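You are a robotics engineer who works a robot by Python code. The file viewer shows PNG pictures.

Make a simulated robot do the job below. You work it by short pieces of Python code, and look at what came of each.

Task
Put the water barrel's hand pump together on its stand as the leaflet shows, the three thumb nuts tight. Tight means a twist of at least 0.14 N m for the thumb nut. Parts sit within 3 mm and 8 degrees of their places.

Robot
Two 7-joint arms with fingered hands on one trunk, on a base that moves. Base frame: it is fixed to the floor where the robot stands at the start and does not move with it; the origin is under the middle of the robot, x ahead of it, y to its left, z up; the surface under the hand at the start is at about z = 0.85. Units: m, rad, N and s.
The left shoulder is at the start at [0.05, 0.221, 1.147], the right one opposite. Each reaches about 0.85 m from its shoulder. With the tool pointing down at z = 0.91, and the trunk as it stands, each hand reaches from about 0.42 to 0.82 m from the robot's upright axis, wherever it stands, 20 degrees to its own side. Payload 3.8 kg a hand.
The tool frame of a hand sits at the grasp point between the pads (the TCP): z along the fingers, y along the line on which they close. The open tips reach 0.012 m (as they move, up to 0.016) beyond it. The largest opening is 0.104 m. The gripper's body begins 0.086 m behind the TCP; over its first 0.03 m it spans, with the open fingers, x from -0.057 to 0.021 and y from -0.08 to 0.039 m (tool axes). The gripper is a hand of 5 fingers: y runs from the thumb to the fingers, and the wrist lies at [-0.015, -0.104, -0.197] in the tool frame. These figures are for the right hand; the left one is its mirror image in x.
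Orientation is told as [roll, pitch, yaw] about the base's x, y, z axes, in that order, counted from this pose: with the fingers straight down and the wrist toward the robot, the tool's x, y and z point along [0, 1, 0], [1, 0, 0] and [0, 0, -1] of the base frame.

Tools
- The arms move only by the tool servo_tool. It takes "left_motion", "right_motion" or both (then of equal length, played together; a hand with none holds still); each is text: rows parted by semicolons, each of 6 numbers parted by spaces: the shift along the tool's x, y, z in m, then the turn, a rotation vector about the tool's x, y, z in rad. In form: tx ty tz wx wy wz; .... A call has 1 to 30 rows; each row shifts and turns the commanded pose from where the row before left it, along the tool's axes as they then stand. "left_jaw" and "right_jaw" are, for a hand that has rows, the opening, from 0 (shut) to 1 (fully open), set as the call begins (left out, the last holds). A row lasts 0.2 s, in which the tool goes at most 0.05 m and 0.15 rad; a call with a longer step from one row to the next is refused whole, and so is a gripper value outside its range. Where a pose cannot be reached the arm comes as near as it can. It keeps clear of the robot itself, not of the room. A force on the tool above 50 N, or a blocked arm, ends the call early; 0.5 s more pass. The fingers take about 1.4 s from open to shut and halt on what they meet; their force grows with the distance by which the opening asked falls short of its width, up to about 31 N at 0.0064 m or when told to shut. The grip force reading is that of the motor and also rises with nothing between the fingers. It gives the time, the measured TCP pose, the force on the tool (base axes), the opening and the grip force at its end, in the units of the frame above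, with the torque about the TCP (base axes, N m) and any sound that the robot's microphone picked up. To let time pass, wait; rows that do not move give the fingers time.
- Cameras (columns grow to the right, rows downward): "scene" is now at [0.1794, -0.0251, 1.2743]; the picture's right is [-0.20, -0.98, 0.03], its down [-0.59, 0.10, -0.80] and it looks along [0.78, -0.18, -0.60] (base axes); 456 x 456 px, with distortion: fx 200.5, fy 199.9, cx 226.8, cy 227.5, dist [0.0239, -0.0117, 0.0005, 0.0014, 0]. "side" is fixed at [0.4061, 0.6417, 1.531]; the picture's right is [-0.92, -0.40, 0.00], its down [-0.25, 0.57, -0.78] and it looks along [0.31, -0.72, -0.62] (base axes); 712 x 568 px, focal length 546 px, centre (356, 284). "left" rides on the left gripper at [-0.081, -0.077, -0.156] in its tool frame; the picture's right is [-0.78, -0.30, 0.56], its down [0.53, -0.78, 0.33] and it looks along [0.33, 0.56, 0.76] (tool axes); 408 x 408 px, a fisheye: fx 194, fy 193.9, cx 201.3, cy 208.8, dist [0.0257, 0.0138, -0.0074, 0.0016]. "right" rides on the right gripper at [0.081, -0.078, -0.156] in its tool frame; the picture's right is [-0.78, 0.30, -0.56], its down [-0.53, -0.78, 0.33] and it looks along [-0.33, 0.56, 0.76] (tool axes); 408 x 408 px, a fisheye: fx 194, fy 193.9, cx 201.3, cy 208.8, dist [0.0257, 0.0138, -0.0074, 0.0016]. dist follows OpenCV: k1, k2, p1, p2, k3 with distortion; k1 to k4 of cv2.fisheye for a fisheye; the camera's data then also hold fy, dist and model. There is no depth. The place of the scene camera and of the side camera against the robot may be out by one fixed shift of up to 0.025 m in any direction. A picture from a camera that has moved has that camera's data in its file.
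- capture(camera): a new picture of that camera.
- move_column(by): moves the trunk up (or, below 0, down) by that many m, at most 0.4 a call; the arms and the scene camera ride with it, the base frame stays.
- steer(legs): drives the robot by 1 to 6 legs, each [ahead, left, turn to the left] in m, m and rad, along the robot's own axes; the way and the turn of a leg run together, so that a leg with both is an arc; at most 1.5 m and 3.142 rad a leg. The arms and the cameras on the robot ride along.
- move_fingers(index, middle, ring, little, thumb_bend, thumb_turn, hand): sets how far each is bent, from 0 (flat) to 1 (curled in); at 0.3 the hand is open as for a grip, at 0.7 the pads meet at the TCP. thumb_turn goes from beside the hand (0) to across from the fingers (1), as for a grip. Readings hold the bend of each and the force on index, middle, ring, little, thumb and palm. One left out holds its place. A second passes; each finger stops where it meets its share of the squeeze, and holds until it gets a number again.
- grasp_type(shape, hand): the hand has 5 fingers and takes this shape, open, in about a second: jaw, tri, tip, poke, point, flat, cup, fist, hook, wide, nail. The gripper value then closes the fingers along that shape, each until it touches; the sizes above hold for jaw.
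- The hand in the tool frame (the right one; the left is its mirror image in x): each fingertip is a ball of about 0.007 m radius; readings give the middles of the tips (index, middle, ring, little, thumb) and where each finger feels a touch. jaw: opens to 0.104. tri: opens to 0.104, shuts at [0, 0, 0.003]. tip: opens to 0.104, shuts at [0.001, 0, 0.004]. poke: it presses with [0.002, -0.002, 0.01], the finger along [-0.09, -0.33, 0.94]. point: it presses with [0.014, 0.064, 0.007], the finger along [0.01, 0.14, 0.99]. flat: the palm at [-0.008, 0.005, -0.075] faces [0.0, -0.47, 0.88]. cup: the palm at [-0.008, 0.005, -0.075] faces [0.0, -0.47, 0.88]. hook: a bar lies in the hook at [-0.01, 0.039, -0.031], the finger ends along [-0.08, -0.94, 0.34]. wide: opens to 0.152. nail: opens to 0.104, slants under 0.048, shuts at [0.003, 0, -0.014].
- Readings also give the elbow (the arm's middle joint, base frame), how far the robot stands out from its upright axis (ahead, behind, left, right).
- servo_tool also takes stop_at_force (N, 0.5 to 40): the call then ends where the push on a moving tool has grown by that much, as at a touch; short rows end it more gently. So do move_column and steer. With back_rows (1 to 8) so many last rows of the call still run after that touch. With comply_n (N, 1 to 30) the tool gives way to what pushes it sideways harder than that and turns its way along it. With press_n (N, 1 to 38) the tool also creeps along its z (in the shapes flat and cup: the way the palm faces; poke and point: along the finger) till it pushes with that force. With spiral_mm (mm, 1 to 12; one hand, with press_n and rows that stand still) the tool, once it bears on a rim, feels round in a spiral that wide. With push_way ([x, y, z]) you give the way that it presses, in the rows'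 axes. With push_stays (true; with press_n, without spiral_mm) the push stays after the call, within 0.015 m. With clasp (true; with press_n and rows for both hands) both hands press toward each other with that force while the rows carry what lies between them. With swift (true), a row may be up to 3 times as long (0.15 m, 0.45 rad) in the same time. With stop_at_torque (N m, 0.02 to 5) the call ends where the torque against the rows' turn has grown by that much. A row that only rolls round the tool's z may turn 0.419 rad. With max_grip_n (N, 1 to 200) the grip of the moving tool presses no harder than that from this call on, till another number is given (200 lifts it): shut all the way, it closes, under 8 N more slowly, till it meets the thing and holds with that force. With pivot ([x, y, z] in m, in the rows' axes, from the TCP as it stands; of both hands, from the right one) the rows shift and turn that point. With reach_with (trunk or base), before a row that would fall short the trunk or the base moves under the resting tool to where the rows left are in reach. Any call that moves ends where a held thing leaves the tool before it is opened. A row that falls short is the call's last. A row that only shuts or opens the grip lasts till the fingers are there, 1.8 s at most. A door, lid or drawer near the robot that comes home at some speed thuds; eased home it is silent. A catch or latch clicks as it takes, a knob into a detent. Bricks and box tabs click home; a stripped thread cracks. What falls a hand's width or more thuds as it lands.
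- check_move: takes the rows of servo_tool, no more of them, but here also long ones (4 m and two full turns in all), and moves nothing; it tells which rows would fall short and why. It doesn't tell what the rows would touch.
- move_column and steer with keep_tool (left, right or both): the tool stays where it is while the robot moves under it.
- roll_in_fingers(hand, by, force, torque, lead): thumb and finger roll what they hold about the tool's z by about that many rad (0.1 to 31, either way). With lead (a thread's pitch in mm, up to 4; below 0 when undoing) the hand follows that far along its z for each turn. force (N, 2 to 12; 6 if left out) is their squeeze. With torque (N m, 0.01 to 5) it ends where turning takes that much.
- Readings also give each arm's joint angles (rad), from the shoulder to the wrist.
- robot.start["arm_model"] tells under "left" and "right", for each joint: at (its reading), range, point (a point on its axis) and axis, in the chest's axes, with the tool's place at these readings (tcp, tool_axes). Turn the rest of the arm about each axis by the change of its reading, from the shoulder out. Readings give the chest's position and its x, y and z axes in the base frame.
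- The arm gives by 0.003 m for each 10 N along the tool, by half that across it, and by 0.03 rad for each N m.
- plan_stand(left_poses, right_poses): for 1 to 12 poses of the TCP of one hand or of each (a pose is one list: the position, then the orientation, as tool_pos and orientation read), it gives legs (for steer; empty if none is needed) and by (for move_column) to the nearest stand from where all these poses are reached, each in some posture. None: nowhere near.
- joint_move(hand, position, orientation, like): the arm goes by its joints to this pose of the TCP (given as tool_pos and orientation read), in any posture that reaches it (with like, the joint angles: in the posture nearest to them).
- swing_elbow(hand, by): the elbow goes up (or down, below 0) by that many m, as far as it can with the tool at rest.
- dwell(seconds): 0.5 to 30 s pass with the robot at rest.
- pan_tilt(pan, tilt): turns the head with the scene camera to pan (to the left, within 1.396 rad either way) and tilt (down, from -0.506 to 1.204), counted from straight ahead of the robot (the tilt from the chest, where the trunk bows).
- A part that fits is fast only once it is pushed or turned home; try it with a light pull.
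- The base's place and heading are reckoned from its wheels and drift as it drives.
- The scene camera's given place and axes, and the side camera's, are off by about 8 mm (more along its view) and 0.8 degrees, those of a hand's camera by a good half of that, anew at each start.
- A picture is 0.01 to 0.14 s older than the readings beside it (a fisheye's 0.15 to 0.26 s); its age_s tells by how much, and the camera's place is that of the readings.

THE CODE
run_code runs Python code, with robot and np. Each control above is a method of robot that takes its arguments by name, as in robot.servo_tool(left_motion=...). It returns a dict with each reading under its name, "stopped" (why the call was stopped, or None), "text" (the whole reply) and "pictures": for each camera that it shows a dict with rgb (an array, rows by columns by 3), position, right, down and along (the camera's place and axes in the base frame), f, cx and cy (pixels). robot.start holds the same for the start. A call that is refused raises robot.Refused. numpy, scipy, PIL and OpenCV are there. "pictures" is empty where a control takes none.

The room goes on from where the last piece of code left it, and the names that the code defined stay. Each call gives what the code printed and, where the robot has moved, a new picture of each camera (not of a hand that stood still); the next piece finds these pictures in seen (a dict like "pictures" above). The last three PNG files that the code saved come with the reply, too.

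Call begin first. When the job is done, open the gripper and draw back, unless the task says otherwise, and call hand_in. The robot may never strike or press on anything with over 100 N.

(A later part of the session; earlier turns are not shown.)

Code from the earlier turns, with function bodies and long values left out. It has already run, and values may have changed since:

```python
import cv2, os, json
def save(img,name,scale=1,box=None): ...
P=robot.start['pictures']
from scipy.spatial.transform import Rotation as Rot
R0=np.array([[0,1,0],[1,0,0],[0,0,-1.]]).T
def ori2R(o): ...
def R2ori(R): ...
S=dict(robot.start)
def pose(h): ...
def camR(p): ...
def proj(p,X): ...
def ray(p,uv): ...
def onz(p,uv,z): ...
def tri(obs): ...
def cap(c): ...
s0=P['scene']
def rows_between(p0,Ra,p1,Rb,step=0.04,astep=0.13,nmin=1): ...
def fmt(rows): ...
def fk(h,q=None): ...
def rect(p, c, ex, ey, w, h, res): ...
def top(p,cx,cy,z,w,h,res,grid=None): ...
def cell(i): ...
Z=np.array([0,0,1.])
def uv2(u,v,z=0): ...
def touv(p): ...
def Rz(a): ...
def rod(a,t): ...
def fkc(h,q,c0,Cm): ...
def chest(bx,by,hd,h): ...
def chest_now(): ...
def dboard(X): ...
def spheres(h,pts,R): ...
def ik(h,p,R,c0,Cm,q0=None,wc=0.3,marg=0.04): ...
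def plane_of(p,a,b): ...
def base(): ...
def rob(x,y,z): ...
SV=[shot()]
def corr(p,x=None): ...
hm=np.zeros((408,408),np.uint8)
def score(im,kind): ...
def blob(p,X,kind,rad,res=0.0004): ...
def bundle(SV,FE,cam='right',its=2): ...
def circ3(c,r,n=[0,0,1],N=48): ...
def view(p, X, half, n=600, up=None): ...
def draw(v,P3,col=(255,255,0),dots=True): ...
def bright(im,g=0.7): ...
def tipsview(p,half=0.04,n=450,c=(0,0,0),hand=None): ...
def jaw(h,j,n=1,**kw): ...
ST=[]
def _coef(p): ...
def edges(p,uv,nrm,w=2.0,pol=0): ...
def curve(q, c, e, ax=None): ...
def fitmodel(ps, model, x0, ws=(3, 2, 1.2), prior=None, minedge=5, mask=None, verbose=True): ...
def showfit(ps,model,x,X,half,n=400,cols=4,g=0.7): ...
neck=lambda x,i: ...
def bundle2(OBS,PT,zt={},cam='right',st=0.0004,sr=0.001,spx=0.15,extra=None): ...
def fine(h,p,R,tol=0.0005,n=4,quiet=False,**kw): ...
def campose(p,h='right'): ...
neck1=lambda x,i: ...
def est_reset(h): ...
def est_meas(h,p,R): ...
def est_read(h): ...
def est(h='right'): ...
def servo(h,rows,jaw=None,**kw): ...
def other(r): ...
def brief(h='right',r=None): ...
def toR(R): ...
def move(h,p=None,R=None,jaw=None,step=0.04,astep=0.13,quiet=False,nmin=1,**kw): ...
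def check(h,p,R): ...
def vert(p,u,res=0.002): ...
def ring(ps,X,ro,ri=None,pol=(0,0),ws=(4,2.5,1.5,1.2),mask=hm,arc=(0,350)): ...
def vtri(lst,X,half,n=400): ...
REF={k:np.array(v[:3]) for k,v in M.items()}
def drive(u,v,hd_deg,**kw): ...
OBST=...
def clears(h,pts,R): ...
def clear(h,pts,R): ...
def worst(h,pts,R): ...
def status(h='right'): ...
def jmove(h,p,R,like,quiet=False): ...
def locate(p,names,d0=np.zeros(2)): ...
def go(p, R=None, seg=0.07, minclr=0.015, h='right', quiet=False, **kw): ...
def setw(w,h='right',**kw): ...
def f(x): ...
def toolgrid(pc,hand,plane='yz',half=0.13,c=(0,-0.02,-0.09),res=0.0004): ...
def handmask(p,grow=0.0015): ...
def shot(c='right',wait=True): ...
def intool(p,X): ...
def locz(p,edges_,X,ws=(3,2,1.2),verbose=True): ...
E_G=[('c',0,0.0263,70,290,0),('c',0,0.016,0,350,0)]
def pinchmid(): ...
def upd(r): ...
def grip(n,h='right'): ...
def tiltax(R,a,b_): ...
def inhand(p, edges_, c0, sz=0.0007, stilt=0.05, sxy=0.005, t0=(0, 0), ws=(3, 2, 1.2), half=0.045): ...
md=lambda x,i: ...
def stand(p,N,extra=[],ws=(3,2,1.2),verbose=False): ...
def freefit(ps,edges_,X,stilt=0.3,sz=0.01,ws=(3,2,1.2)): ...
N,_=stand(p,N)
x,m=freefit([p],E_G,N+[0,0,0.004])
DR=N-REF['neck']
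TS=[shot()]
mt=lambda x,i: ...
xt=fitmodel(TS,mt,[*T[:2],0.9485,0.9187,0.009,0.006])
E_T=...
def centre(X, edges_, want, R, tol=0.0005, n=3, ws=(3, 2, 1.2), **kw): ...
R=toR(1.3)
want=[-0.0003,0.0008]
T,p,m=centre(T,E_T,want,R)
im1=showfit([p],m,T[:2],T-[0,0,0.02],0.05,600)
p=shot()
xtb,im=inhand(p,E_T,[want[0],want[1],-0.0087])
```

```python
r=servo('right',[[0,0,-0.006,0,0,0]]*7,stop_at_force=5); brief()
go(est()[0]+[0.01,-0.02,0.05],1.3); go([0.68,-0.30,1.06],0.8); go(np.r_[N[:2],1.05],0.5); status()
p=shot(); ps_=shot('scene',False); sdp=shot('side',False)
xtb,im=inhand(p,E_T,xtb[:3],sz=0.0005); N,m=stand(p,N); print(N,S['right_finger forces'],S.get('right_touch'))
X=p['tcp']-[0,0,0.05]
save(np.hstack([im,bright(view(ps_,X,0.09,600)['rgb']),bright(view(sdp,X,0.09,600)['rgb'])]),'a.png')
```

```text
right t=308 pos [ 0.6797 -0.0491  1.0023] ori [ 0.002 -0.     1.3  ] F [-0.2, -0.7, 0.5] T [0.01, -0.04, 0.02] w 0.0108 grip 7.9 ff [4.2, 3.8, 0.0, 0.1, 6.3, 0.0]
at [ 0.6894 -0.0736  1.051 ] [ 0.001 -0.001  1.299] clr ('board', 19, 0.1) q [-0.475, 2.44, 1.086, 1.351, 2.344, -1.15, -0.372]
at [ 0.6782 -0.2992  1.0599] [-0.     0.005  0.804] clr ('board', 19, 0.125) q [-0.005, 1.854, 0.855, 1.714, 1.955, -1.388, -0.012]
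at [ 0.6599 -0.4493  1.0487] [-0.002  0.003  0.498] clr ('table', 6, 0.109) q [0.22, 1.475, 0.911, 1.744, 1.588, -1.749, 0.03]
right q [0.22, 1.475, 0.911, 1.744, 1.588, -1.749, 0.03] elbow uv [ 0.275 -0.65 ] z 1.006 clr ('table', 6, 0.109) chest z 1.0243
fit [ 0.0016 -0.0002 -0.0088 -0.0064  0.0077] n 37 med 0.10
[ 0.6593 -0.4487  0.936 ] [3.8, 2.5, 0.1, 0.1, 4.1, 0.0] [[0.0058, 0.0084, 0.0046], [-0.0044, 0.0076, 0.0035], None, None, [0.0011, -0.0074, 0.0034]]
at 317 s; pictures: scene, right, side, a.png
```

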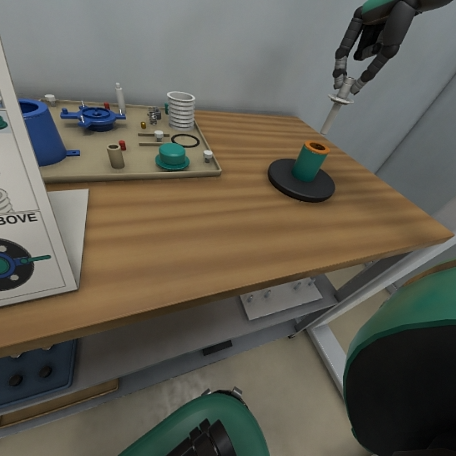

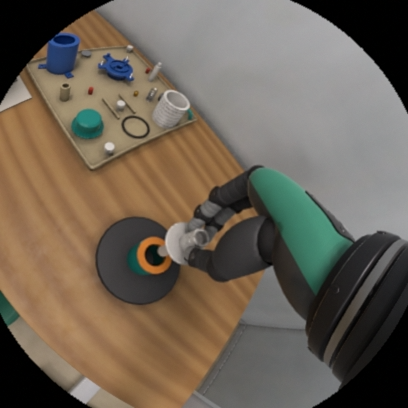

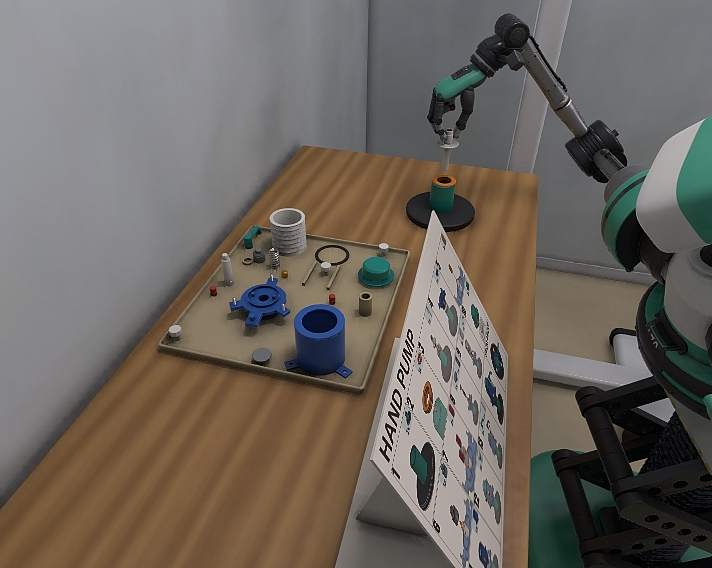

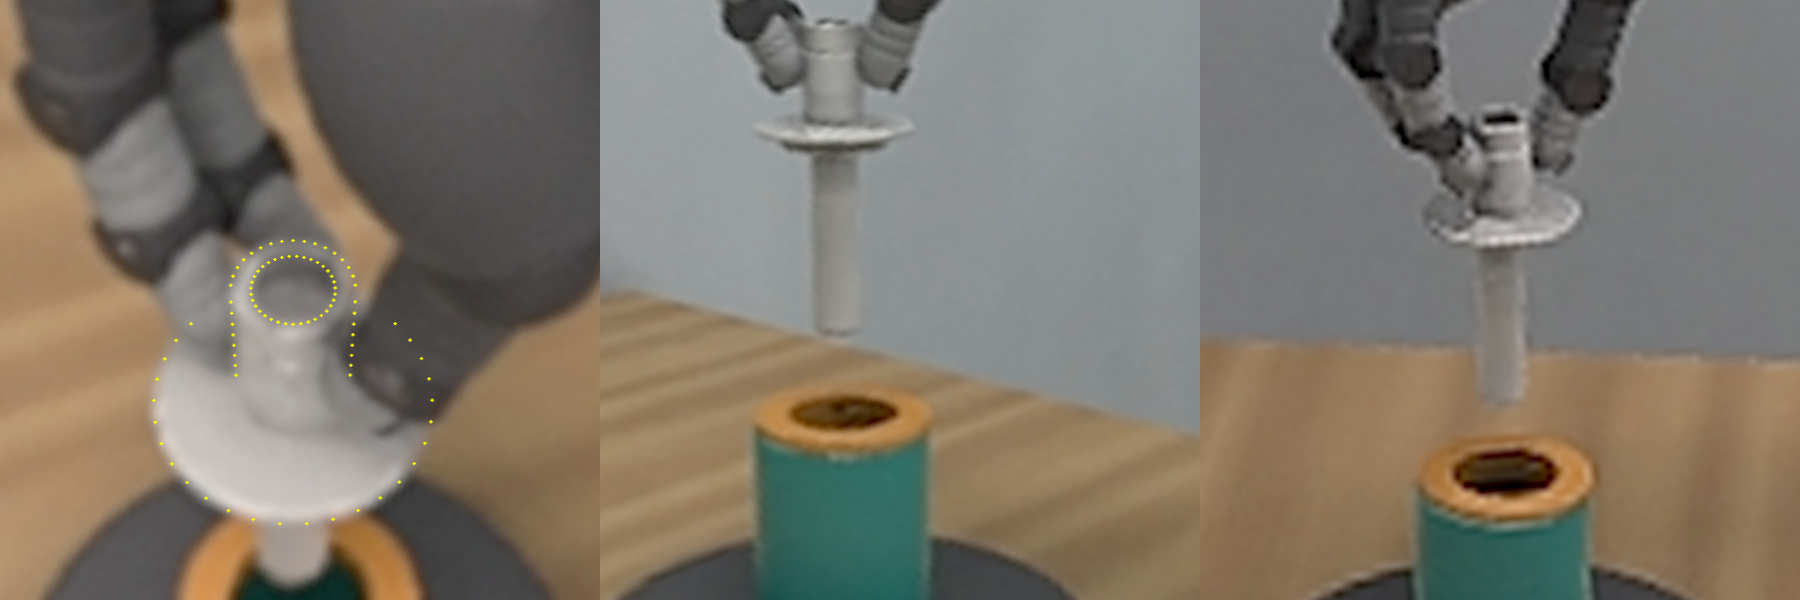

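```python
def stage(zs,target,held,R,verbose=True):
    # target(p)->world xy point of the seat, held(p)->tool-frame point of the part's lower end; each step also corrects sideways
    p=shot()
    for z in list(zs)+[None]:
        t=target(p); hpt=p['tcp']+p['R']@held(p); e=t[:2]-hpt[:2]
        if verbose: print('  z %.4f err mm'%p['tcp'][2],np.round(e*1000,1),'tool',np.round((p['R'].T@np.r_[e,0])[:2]*1000,1))
        if z is None: break
        r=move('right',np.r_[p['tcp'][:2]+e,z],R,step=0.006,quiet=True,stop_at_force=2.5); p=shot()
        if r['stopped']: break
    return p,e
def tgt_stand(p):
    global N
    N,_=stand(p,N); return N
def held_tube(p):
    global xtb
    m=lambda x,i:[(p['tcp']+p['R']@np.r_[x[:2],-0.0088],tiltax(p['R'],x[2],x[3]),E_T)]
    x=fitmodel([p],m,[xtb[0],xtb[1],0,0],prior=lambda x:x[2:]/0.03*0.5,verbose=False); xtb=np.r_[x[:2],-0.0088,x[2:]]
    return xtb[:3]-p['R'].T@tiltax(p['R'],x[2],x[3])*0.035
R=toR(0.5)
p,e=stage([1.01,0.985,0.976,0.972],tgt_stand,held_tube,R)
p0=est()[0]; r=move('right',np.r_[p0[:2]+e,0.959],R,step=0.002,stop_at_force=2.5); print(S.get('right_touch'))
p=shot(); ps_=shot('scene',False); sdp=shot('side',False); X=N+[0,0,0.01]
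xtb,im=inhand(p,E_T,xtb[:3],sz=0.0005); print(p['tcp'])
save(np.hstack([im,bright(view(ps_,X,0.05,600)['rgb']),bright(view(sdp,X,0.05,600)['rgb'])]),'a.png')
```

```text
z 1.0483 err mm [-0.1 -0.8] tool [-0.6 -0.4]
  z 1.0109 err mm [ 0.2 -0.3] tool [-0.4  0. ]
  z 0.9842 err mm [ 0.7 -0.2] tool [-0.5  0.6]
  z 0.9762 err mm [-1.5  0. ] tool [ 0.8 -1.3]
  z 0.9724 err mm [0.9 1.7] tool [1.1 1.6]
   >> stopped in row 7 (right hand): the force on the tool changed by as much as was asked; the commanded pose now lies on the row's line, as far along as the tool got
right t=327 pos [ 0.6596 -0.4491  0.963 ] ori [-0.003  0.001  0.502] F [0.1, 0.5, 1.7] T [0.01, 0.0, -0.02] w 0.0119 grip 7.2 ff [3.6, 2.6, 0.0, 0.1, 5.0, 0.0]
[[0.0055, 0.0083, 0.0024], [-0.0054, 0.0061, 0.0042], None, None, [0.0002, -0.0086, 0.0021]]
fit [ 0.001  -0.0001 -0.0088 -0.0141 -0.0073] n 24 med 0.07
[ 0.6593 -0.4491  0.9623]
at 327 s; pictures: scene, right, side, a.png
```

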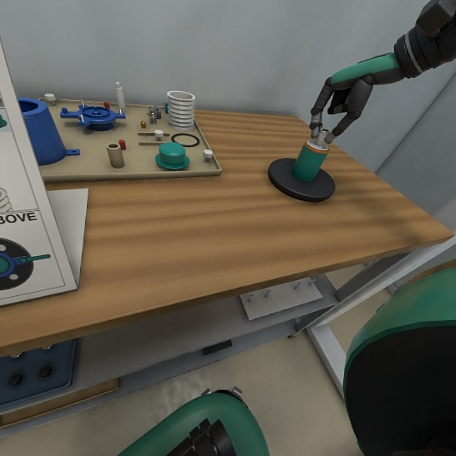

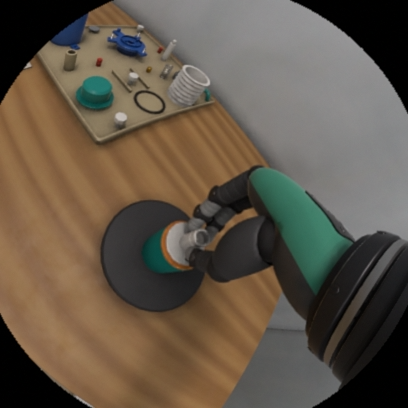

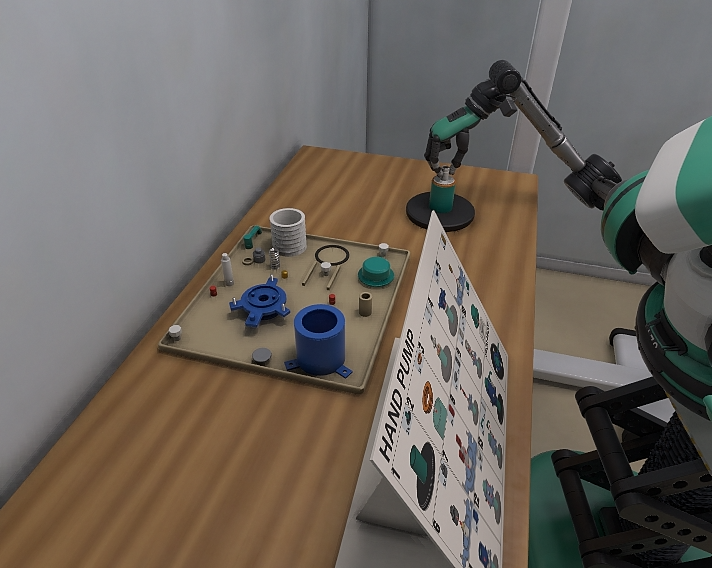

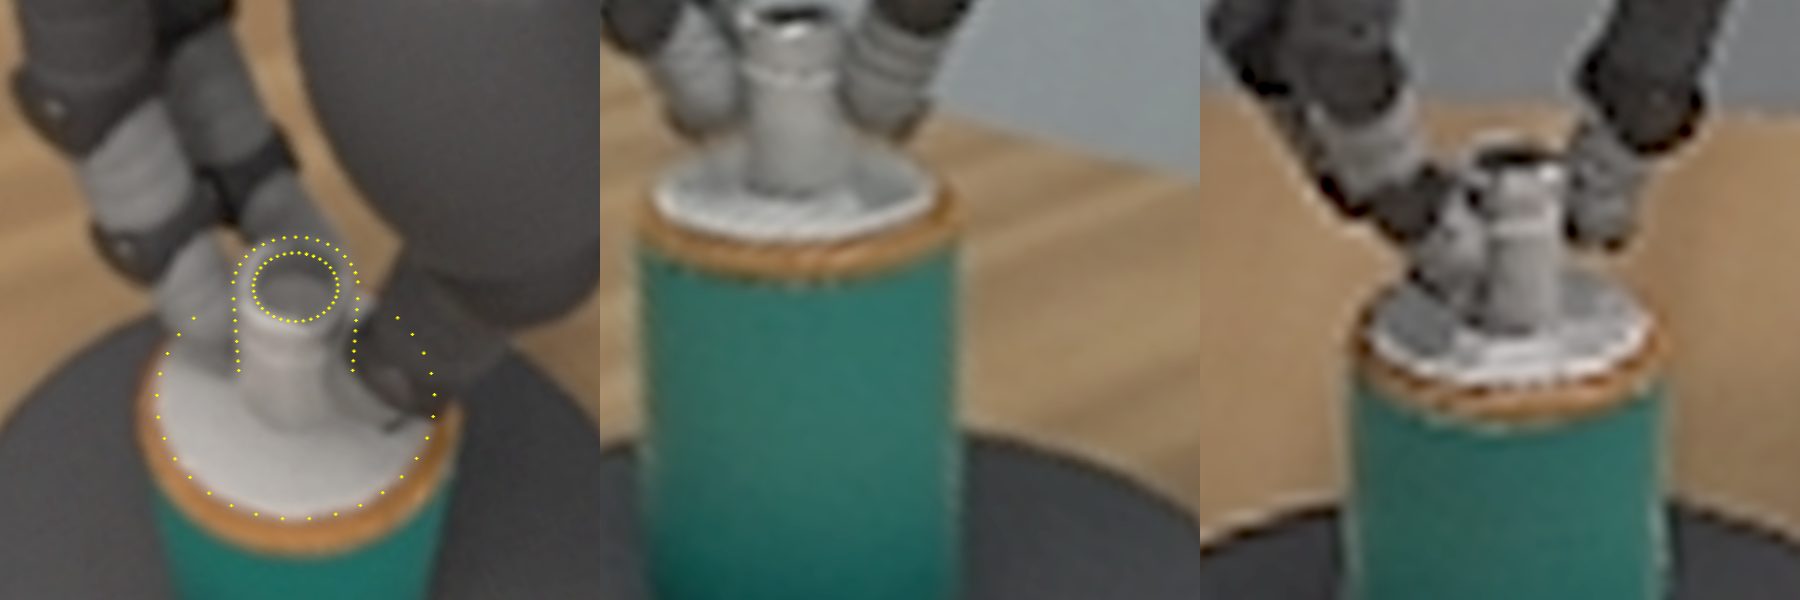

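```python
setw(0.045,n=2); servo('right',[[0,0,-0.01,0,0,0]]*4); p=shot(); N,_=stand(p,N)
PS=[p]; go(N+[0.0,-0.02,0.075],1.3); PS.append(shot())
m=lambda x,i:[(x[:3],Z,E_T)]; xt2=fitmodel(PS,m,[*N[:2],0.971]); print('tube top',xt2,'vs stand',N,stand(PS[1],N)[0])
OBST['pump']=(N[:2].copy(),0.03,0.972)
BS=[SV[2],SV[3],SV[4],SV[10],SV[11]]
for q_ in BS: q_['mask']=hm
save(bright(np.vstack([np.hstack([top(corr(q_),0.8507,0.0153,z,0.17,0.17,0.0003,0.02) for q_ in (SV[3],SV[2],SV[1])]) for z in (0.886,)]),0.7),'a.png')
save(bright(np.hstack([view(q_,REF['baseplate'],0.085,560)['rgb'] for q_ in (dict(P['side'],cam='side'),dict(s0,cam='scene'),ps_)]),0.6),'b.png')
```

```text
at [ 0.6585 -0.4684  1.0114] [-0.001 -0.004  1.306] clr ('table', 6, 0.085) q [0.204, 1.539, 0.747, 1.431, 2.021, -1.815, -0.848]
fit [ 0.659  -0.4479  0.9726] n 165 med 0.29
tube top [ 0.659  -0.4479  0.9726] vs stand [ 0.6592 -0.449   0.936 ] [ 0.6603 -0.4487  0.936 ]
at 334 s; pictures: scene, right, side, a.png, b.png
```

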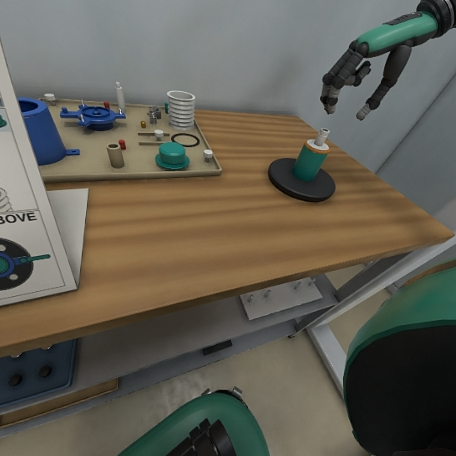

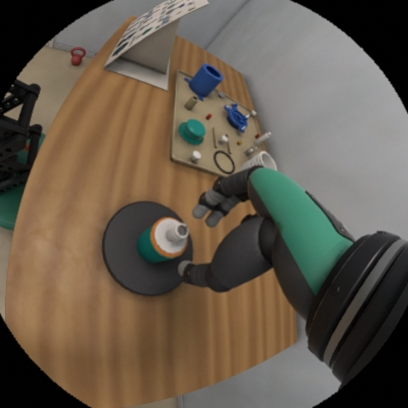

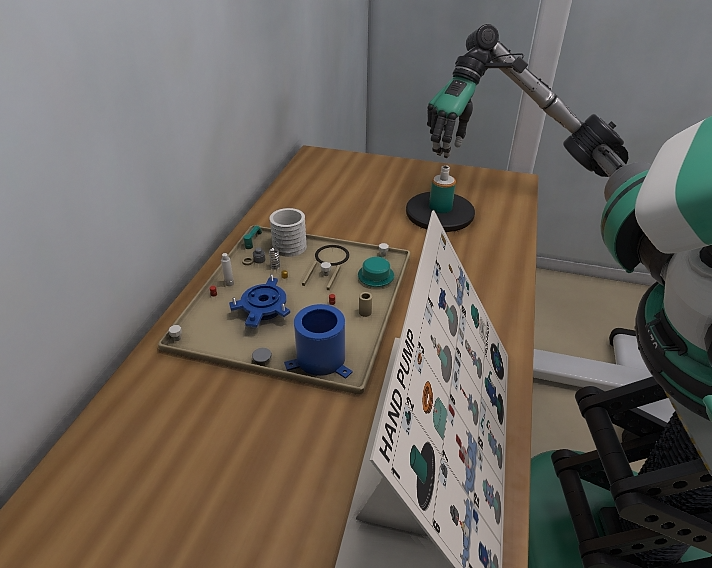

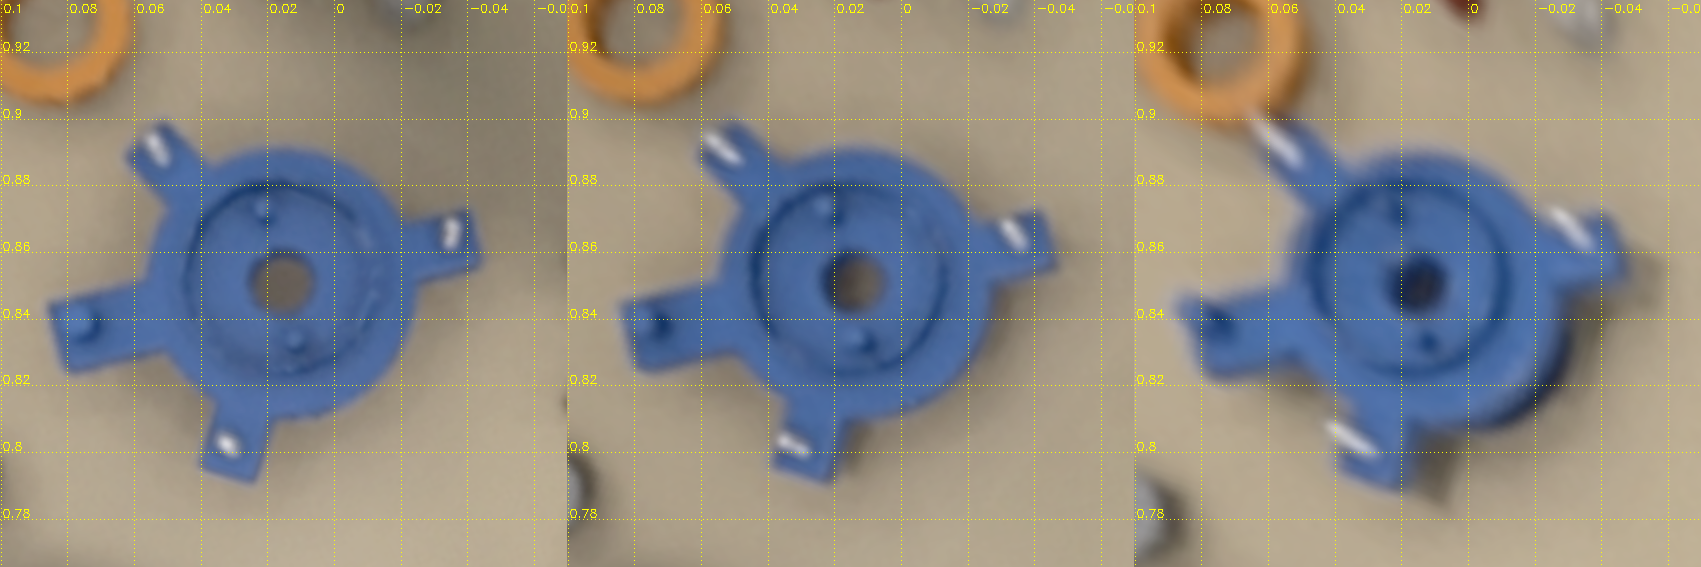

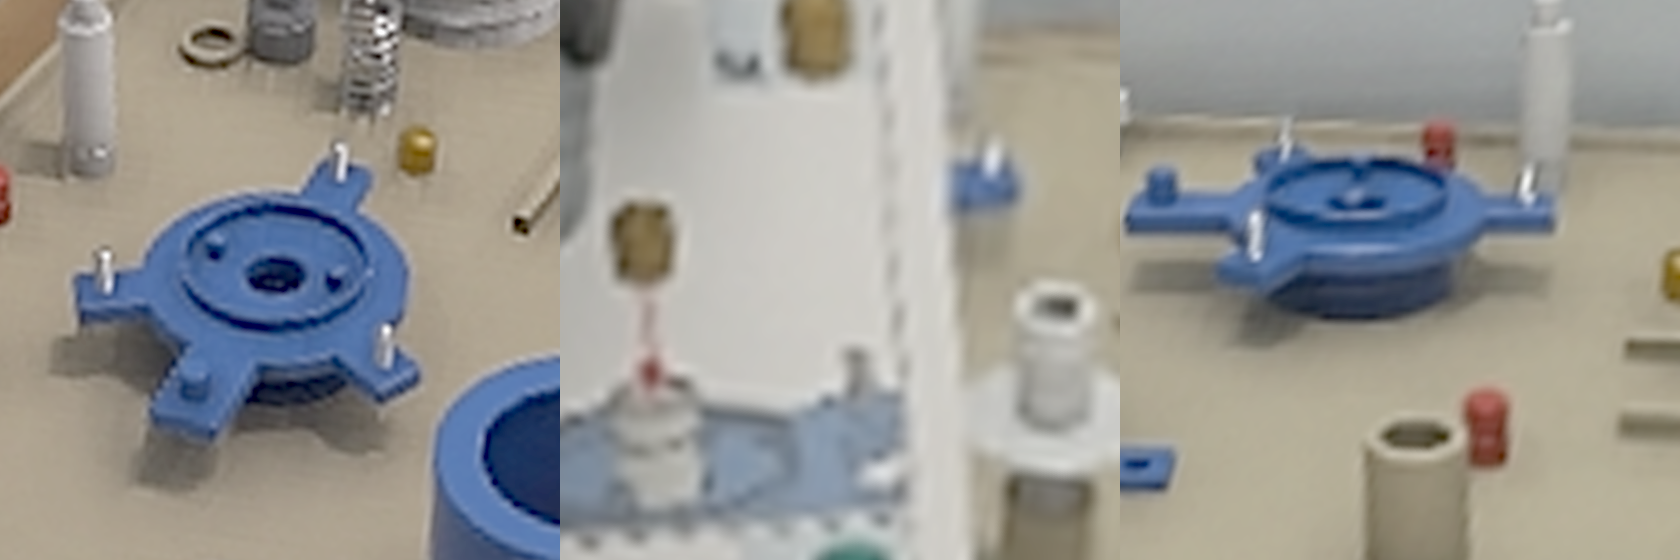

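```python
_curve=curve
def curve(q,c,e,ax=None):
    if e[0]=='o':   # outline points of a plate: offsets, outward normals, thickness
        c=np.asarray(c,float); X=c+e[1]; nr=e[2]; ax=Z if ax is None else ax
        facing=((np.array(q['position'])-X)*nr).sum(1)>0
        return X-ax*e[3]*facing[:,None], nr, np.cross(ax,nr)
    return _curve(q,c,e,ax)
def lugpts(ang,w,r0,r1,n=4):
    a=np.array([np.cos(ang),np.sin(ang),0]); b_=np.cross(Z,a); Pn=[];Nn=[]
    for s in(1,-1):
        for r in np.linspace(r0,r1-0.002,n): Pn.append(a*r+s*b_*w/2); Nn.append(s*b_)
    for t in np.linspace(-w/2+0.003,w/2-0.003,3): Pn.append(a*r1+t*b_); Nn.append(a)
    return Pn,Nn
BD=dict(r=0.0405,wl=0.0175,rl=0.060,wo=0.022,ro=0.069,th=0.0065)
def base_outline(d=BD):
    Pn=[];Nn=[]
    for ang,w,r1 in [(0,d['wo'],d['ro']),(60,d['wl'],d['rl']),(180,d['wl'],d['rl']),(300,d['wl'],d['rl'])]:
        a,b_=lugpts(np.radians(ang),w,0.044,r1); Pn+=a; Nn+=b_
    for a in list(np.linspace(79,161,10))+list(np.linspace(199,281,10))+[24,32,40,-24,-32,-40]:
        v=np.array([np.cos(np.radians(a)),np.sin(np.radians(a)),0]); Pn.append(v*d['r']); Nn.append(v)
    return np.array(Pn),np.array(Nn)
BO=base_outline()
def base_model(c,Rw,bo=None,th=None,extra=[]):
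    Pn,Nn=bo or BO; return (np.asarray(c,float),Rw[:,2],[('o',Pn@Rw.T,Nn@Rw.T,th or BD['th'],None,0)]+extra)
ks=list(BD)
mb=lambda x,i:[base_model(x[:3],Rz(x[3]),base_outline(dict(zip(ks,x[4:]))),x[9])]
xb=fitmodel(BS+[SV[1]],mb,[0.8507,0.0153,0.886,np.radians(104)]+[BD[k] for k in ks],mask=hm)
BD=dict(zip(ks,xb[4:])); BO=base_outline(BD); print(BD,np.degrees(xb[3])); REF['baseplate']=xb[:3].copy(); PHI0=xb[3]
save(showfit(BS[:3],mb,xb,xb[:3],0.08,560),'a.png')
```

```text
fit [0.8513 0.016  0.8842 1.8063 0.0406 0.0169 0.0605 0.0209 0.0701 0.0051] n 408 med 0.23
{'r': np.float64(0.040632473467752755), 'wl': np.float64(0.016881937425715397), 'rl': np.float64(0.06051953526355165), 'wo': np.float64(0.020891974496872703), 'ro': np.float64(0.07006576842795104), 'th': np.float64(0.005065131509724133)} 103.49481803816246
at 334 s; pictures: a.png
```

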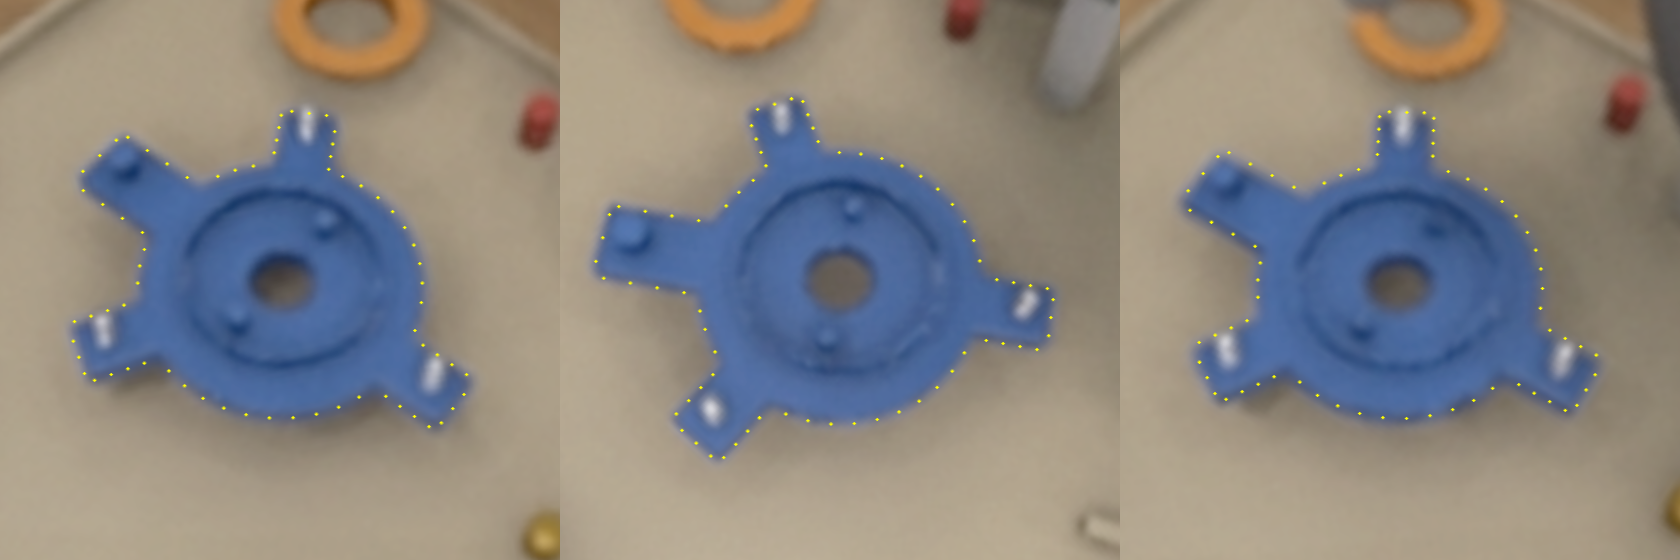

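```python
go([0.66,-0.45,1.08],0.9); go([0.73,-0.27,1.10],0.6)
drive(0.045,-0.19,40,keep_tool='right'); brief(); status(); print('shoulder',touv(fk('right')[0][1]))
def fitbase(p,c,phi,ws=(3,2,1.2),verbose=True):
    m=lambda x,i:[base_model([x[0],x[1],c[2]],Rz(x[2]))]
    x=fitmodel([p],m,[c[0],c[1],phi],ws=ws,verbose=verbose); return np.r_[x[:2],c[2]],x[2],m,x
setw(0.098); print(S['right_width'])
Bc=REF['baseplate'].copy(); Bc[2]=0.8848
p=shot(); Bc,phi,m,x=fitbase(p,Bc+np.r_[DR[:2],0],PHI0,ws=(5,3,2,1.2)); print(Bc-REF['baseplate'])
yaw=phi-np.radians(94)
go(Bc+[-0.02,-0.03,0.14],yaw); go(Bc+[0,0,0.05],yaw); status()
p=shot(); Bc,phi,m,x=fitbase(p,Bc,phi); print(intool(p,Bc))
save(showfit([p],m,x,Bc,0.1,700),'a.png')
```

```text
at [ 0.6598 -0.4492  1.0788] [-0.005  0.003  0.904] clr ('table', 6, 0.125) q [0.274, 1.635, 0.796, 1.504, 1.906, -1.744, -0.391]
at [ 0.7295 -0.2685  1.1001] [-0.002  0.006  0.598] clr ('pole', 6, 0.143) q [-0.061, 2.155, 0.792, 1.457, 2.028, -1.295, 0.12]
base [ 0.0457 -0.1908] 40.15870836563305 None [0.431, 0.385, 0.68, 0.616]
right t=345 pos [ 0.7294 -0.2674  1.1   ] ori [-0.003 -0.002  0.598] F [0.6, 0.5, 0.7] T [0.04, 0.0, 0.01] w 0.0441 grip 0.1 ff [0.0, 0.0, 0.0, 0.0, 0.0, 0.1]
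right q [0.197, 1.454, 1.178, 1.695, 1.365, -2.009, 0.148] elbow uv [ 0.457 -0.516] z 1.01 clr ('pump', 6, 0.038) chest z 1.0302
shoulder [ 0.2595 -0.299 ]
0.0978
fit [0.8495 0.0188 1.8097] n 69 med 0.22
[-0.0018  0.0028  0.0006]
at [ 0.829  -0.0113  1.0233] [-0.001  0.005  0.171] clr ('pump', 6, 0.041) q [-0.342, 2.149, 0.855, 1.374, 1.487, -1.368, 0.93]
at [0.8495 0.0186 0.9352] [-0.001  0.004  0.17 ] clr ('board', 12, 0.101) q [-0.517, 2.189, 0.805, 1.347, 1.456, -1.176, 1.023]
right q [-0.517, 2.189, 0.805, 1.347, 1.456, -1.176, 1.023] elbow uv [ 0.522 -0.373] z 1.128 clr ('board', 12, 0.101) chest z 1.0279
fit [0.8505 0.0187 1.8159] n 62 med 0.26
[0.0004 0.0008 0.0505]
at 354 s; pictures: scene, right, left, side, a.png
```

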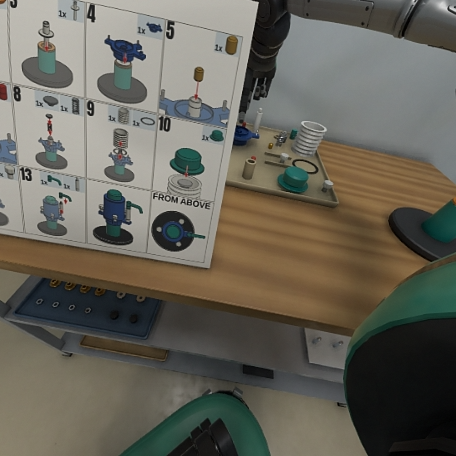

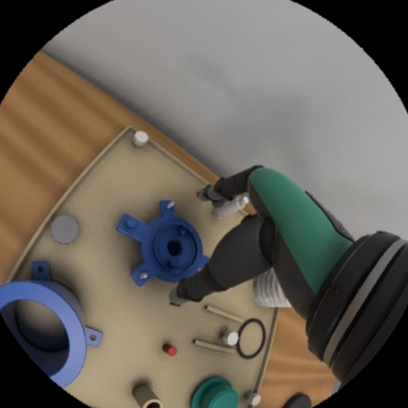

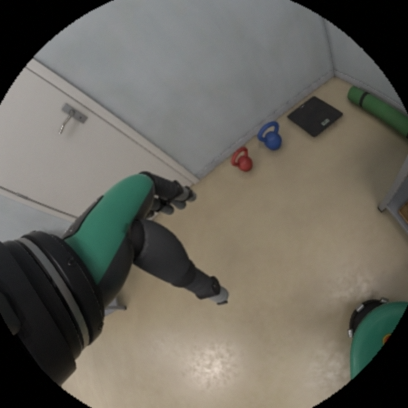

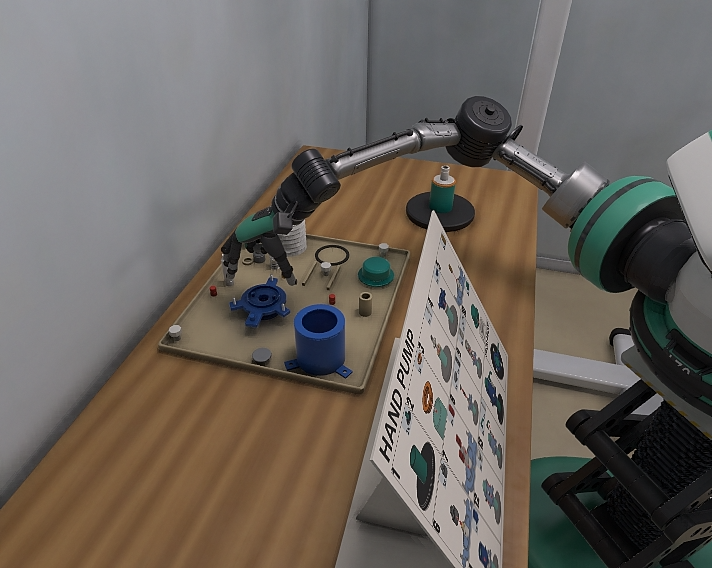

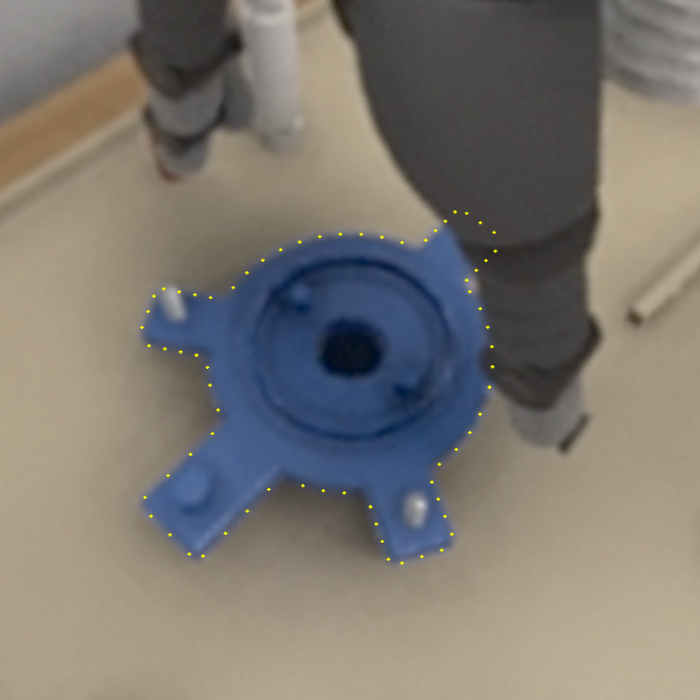

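```python
setw(0.092); R=toR(phi-np.radians(94))
move('right',np.r_[Bc[:2],0.905],R,step=0.01,stop_at_force=2.5)
p=shot(); Bc,phi,m,x=fitbase(p,Bc,phi); print(intool(p,Bc))
r=move('right',np.r_[Bc[:2],0.8855],R,step=0.005,stop_at_force=2.5); print(S.get('right_touch'),S['right_fingertips'])
p=shot(); Bc,phi,m,x=fitbase(p,Bc,phi); print(intool(p,Bc)); im1=showfit([p],m,x,Bc,0.08,600)
if not r['stopped']:
    grip(12); r=servo('right',[[0,0,-0.005,0,0,0]]*4,stop_at_force=6); upd(robot.dwell(seconds=1)); brief(); print(S.get('right_touch'))
    p=shot()
    def inhand_base(p,x0,sz=0.0005,st=0.05,ws=(3,2,1.2),fn=None,verbose=True):
        fn=fn or base_model; x0=np.array(x0,float)
        m=lambda x,i:[fn(p['tcp']+p['R']@x[:3],p['R']@Rot.from_rotvec([x[4],x[5],0]).as_matrix()@R0.T@Rz(x[3]))]
        x=fitmodel([p],m,x0,ws=ws,prior=lambda x:np.r_[(x[2]-x0[2])/sz,x[4:]/st]*0.5,verbose=verbose); return x,m
    xbh,m=inhand_base(p,[0,0,0.0007,np.radians(94),0,0])
    save(np.hstack([im1,showfit([p],m,xbh,p['tcp'],0.08,600)]),'a.png')
```

```text
right t=357 pos [0.8507 0.019  0.9048] ori [ 0.002 -0.002  0.174] F [-0.4, -0.1, 0.0] T [-0.01, -0.03, -0.02] w 0.0917 grip 0.0 ff [0.0, 0.0, 0.0, 0.0, 0.0, 0.0]
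fit [0.8503 0.0181 1.8108] n 52 med 0.22
[-0.0006 -0.0007  0.02  ]
right t=359 pos [0.8497 0.0181 0.885 ] ori [ 0.001 -0.001  0.174] F [-0.7, -0.3, 0.0] T [-0.02, -0.04, 0.04] w 0.0917 grip 0.0 ff [0.0, 0.0, 0.0, 0.1, 0.0, 0.0]
None [[0.0088, 0.053, 0.0032], [-0.0098, 0.0532, 0.0043], [-0.0252, -0.0063, -0.0551], [-0.0358, -0.0077, -0.0621], [-0.0003, -0.054, 0.0028]]
fit [0.8512 0.0181 1.8127] n 45 med 0.24
[-0.0006  0.0015 -0.0001]
grip w 0.0753 [5.0, 6.3, 0.0, 0.1, 10.8, 0.1] F [0.5, -0.1, -0.6] touch [[0.0074, 0.0397, 0.0042], [-0.0079, 0.0396, 0.0038], None, None, [-0.0013, -0.0391, 0.0029]] tips [[0.0094, 0.0447, 0.0045], [-0.0092, 0.0453, 0.0044], [0.0001, -0.0456, 0.0039]]
right t=364 pos [0.8495 0.0186 0.9049] ori [ 0.002 -0.002  0.173] F [0.3, -0.1, -1.5] T [0.02, 0.01, 0.02] w 0.0753 grip 12.0 ff [5.0, 6.0, 0.0, 0.0, 10.6, 0.1]
[[0.0071, 0.0396, 0.0042], [-0.009, 0.04, 0.0041], None, None, [-0.0008, -0.039, 0.0031]]
fit [-0.0018  0.0011  0.0006  1.6619 -0.0021  0.007 ] n 41 med 0.10
at 364 s; pictures: scene, right, side, a.png
```

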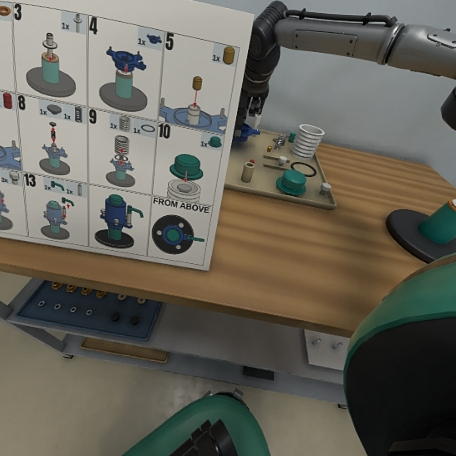

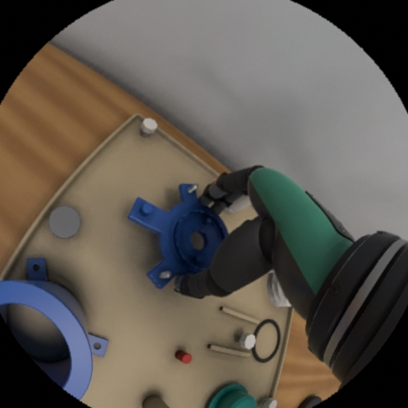

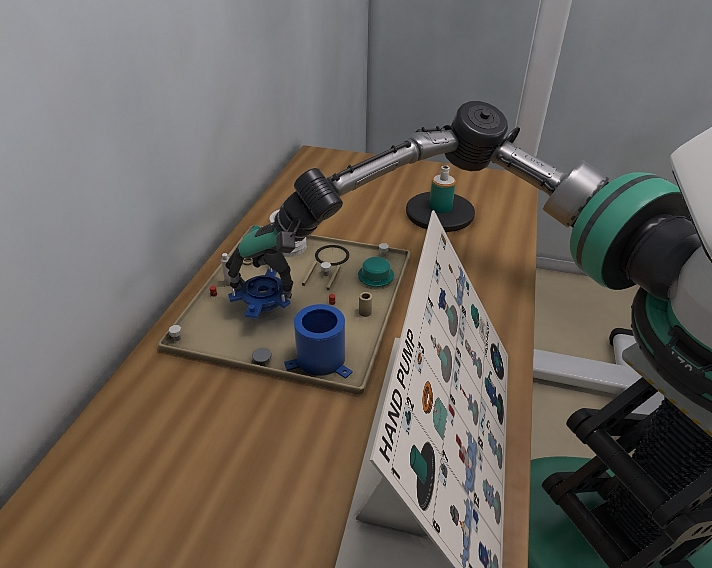

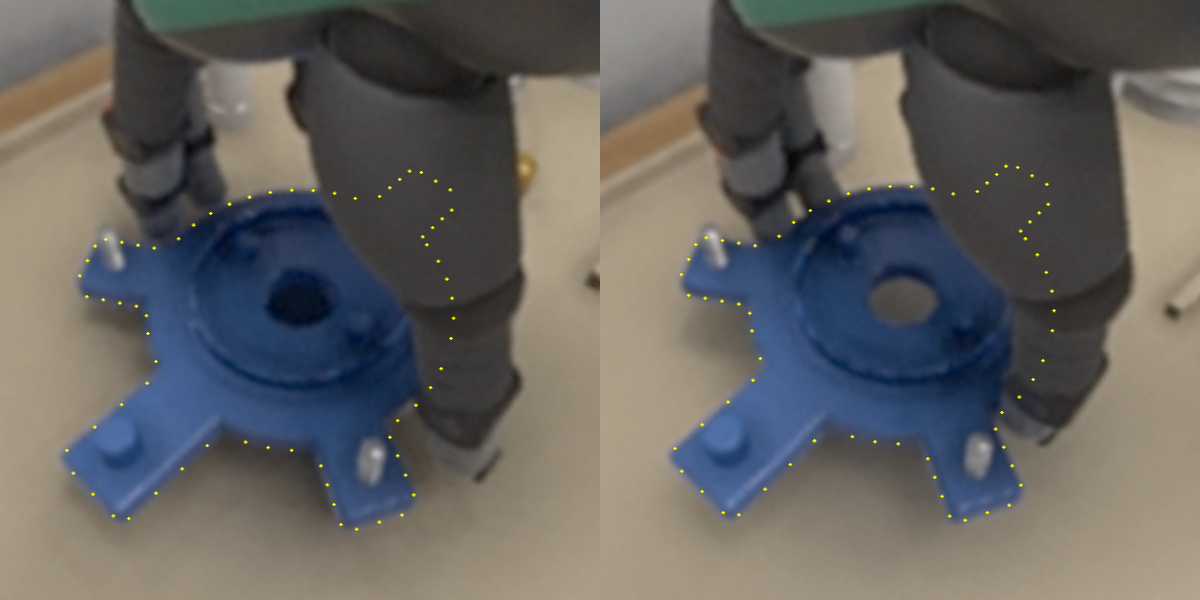

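```python
go(est()[0]+[0,0,0.09],0.174); go([0.76,-0.09,1.08],0.8)
drive(0.035,-0.18,17); brief(); status()
p=shot(); N,m=stand(p,N,ws=(5,3,2,1.2),verbose=True); print(N-REF['neck'])
for yaw in (1.5,1.7,1.9,2.1): print(yaw,check('right',np.r_[N[:2],1.03],yaw),'|',check('right',np.r_[N[:2],0.95],yaw))
save(showfit([p],m,N[:2],N-[0,0,0.04],0.1,600),'a.png')
```

```text
at [0.8496 0.0194 0.9947] [-0.001  0.002  0.179] clr ('board', 12, 0.099) q [-0.483, 2.232, 0.908, 1.241, 1.497, -1.295, 0.913]
at [ 0.7622 -0.0893  1.0805] [-0.001  0.003  0.805] clr ('pump', 6, 0.083) q [-0.094, 1.812, 1.009, 1.553, 1.662, -1.524, 0.225]
base [ 0.0358 -0.1768] 16.55284720624314 None [0.596, 0.378, 0.68, 0.559]
right t=371 pos [ 0.7292 -0.3657  1.0813] ori [-0.003  0.002  0.387] F [0.1, 0.3, -0.8] T [-0.04, 0.0, -0.01] w 0.0755 grip 11.9 ff [4.9, 5.6, 0.1, 0.0, 10.3, 0.1]
right q [-0.096, 1.813, 1.009, 1.553, 1.663, -1.524, 0.227] elbow uv [ 0.319 -0.616] z 1.093 clr ('pole', 6, 0.148) chest z 1.025
fit [ 0.6602 -0.4475] n 57 med 0.10
[ 0.0015  0.0036 -0.0001]
1.5 every row is in reach | every row is in reach
1.7 every row is in reach | every row is in reach
1.9 every row is in reach | every row is in reach
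2.1 every row is in reach | every row is in reach
at 372 s; pictures: scene, right, left, side, a.png
```

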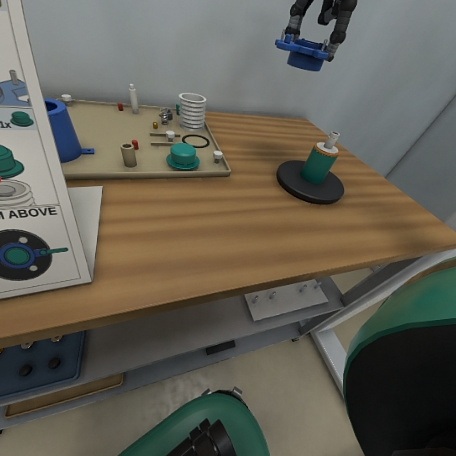

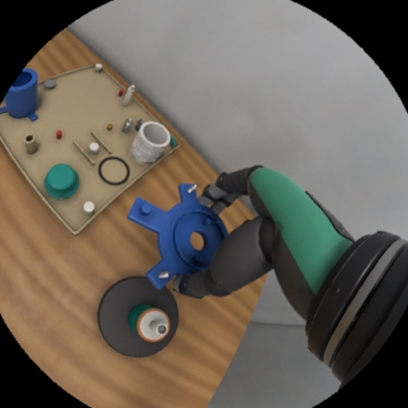

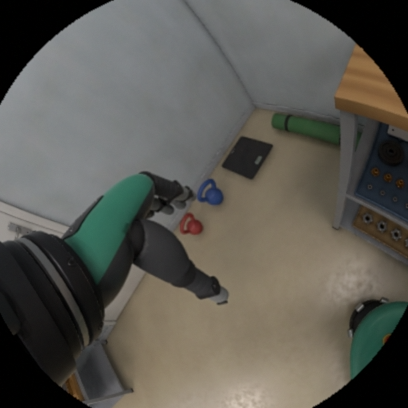

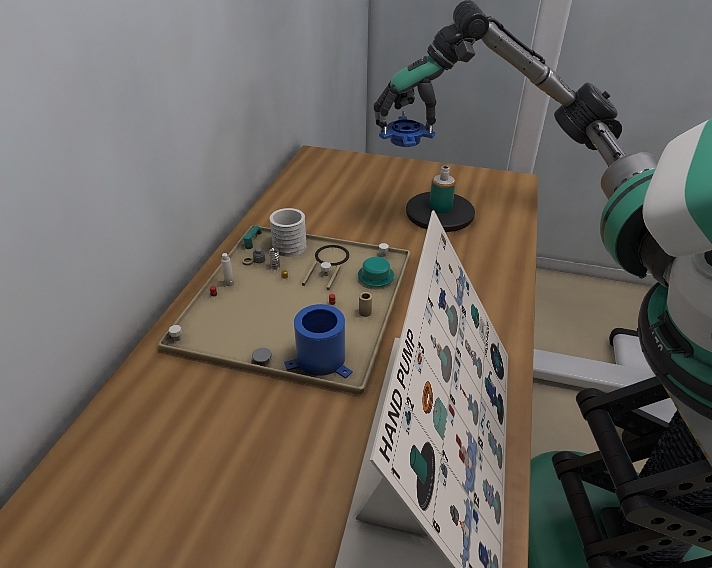

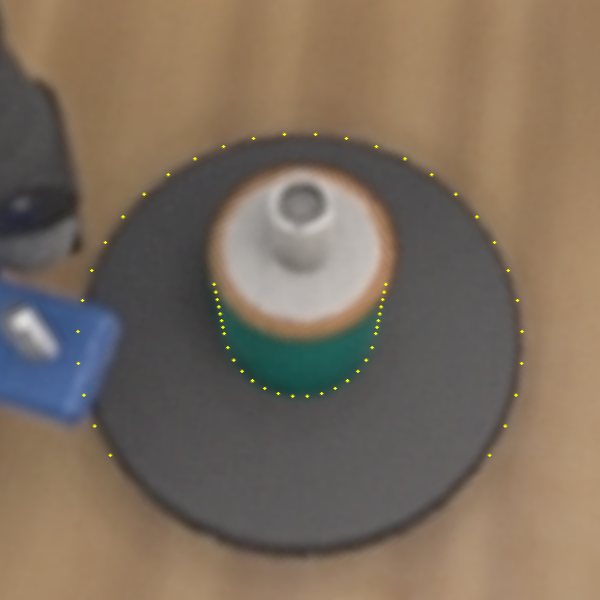

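```python
NS=[stand(q_,REF['neck'])[0] for q_ in ST]
md=lambda x,i:[(np.r_[NS[i][:2],0],Z,[('c',x[0],0.0798,-55,55,1,16)])]
zn=fitmodel(ST,md,[0.86],ws=(4,2,1.2))[0]
E_S=[('c',0.8656,0.0798,60,300,1,30),('c',zn,0.0798,-52,52,1,18),('c',0.873,0.0269,-70,70,0,14),('s',0.878,0.915,0.0269,1,0),('s',0.878,0.915,0.0269,-1,0)]
def hull(p,m,pts,grow=2):
    uv=proj(corr(p),pts); h=cv2.convexHull(np.round(uv*8).astype(np.int32)); t=np.zeros_like(m); cv2.fillConvexPoly(t,h,1,8,3)
    return m|cv2.dilate(t,np.ones((2*grow+1,2*grow+1),np.uint8))
def cyl(c,r,z0,z1): return np.vstack([circ3(np.array(c)+[0,0,z0],r,N=16),circ3(np.array(c)+[0,0,z1],r,N=16)])
def masked(p,shapes):
    q=dict(p); m=p['mask'].copy()
    for s in shapes: m=hull(p,m,s)
    _coef(p); q['_sp']=p['_sp']; q['mask']=m; return q
def base_shapes(c,phi):
    sh=[cyl(c,0.041,-0.007,0),cyl(c,0.033,-0.029,-0.005)]
    for a,w,r1 in[(0,0.021,0.07),(60,0.017,0.061),(180,0.017,0.061),(300,0.017,0.061)]:
        Rr=Rz(phi+np.radians(a)); sh.append(np.array([c+Rr@[x_,y_,z_] for x_ in(0.03,r1) for y_ in(-w/2,w/2) for z_ in(-0.006,0)]))
    return sh
yaw=1.9; R=toR(yaw)
go(np.r_[N[:2],1.06]-R@np.r_[xbh[:2],0],R); status()
def held_base(p):
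    global xbh
    xbh,m=inhand_base(p,np.r_[xbh[:2],0.0006,xbh[3:]],sz=0.0002,st=0.02,verbose=False); return xbh[:3]
def tgt_b(p):
    global N
    c=p['tcp']+p['R']@xbh[:3]; N,_=stand(masked(p,base_shapes(c,R2ori(p['R'])[2]+xbh[3])),N); return N
p,e=stage([1.02,0.99,0.98],tgt_b,held_base,R); print(xbh)
ps_=shot('scene',False); sdp=shot('side',False); X=N+[0,0,0.02]
v=view(p,X,0.09,600); v['rgb']=bright(v['rgb']); draw(v,circ3(N+[0,0,0.036],0.0092)); draw(v,circ3(np.r_[N[:2],0.8656],0.0798)); draw(v,circ3(p['tcp']+p['R']@xbh[:3],0.010),(255,0,0))
save(np.hstack([v['rgb'],bright(view(ps_,X,0.08,600)['rgb']),bright(view(sdp,X,0.08,600)['rgb'])]),'a.png')
```

```text
fit [0.8631] n 112 med 0.13
at [ 0.6582 -0.4499  1.0598] [-0.002  0.     1.896] clr ('pole', 6, 0.142) q [0.047, 1.936, 0.562, 1.066, 2.473, -2.012, -1.475]
right q [0.047, 1.936, 0.562, 1.066, 2.473, -2.012, -1.475] elbow uv [ 0.317 -0.606] z 1.123 clr ('pole', 9, 0.157) chest z 1.0267
  z 1.0600 err mm [0.5 1.3] tool [-0.9  1.1]
  z 1.0210 err mm [0.4 0.3] tool [-0.5  0.2]
  z 0.9894 err mm [-0.1  0.7] tool [-0.1  0.7]
  z 0.9797 err mm [-0.  -0.4] tool [ 0.1 -0.4]
[-0.0014  0.0005  0.0006  1.6451 -0.0026 -0.0241]
at 385 s; pictures: scene, right, side, a.png
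```

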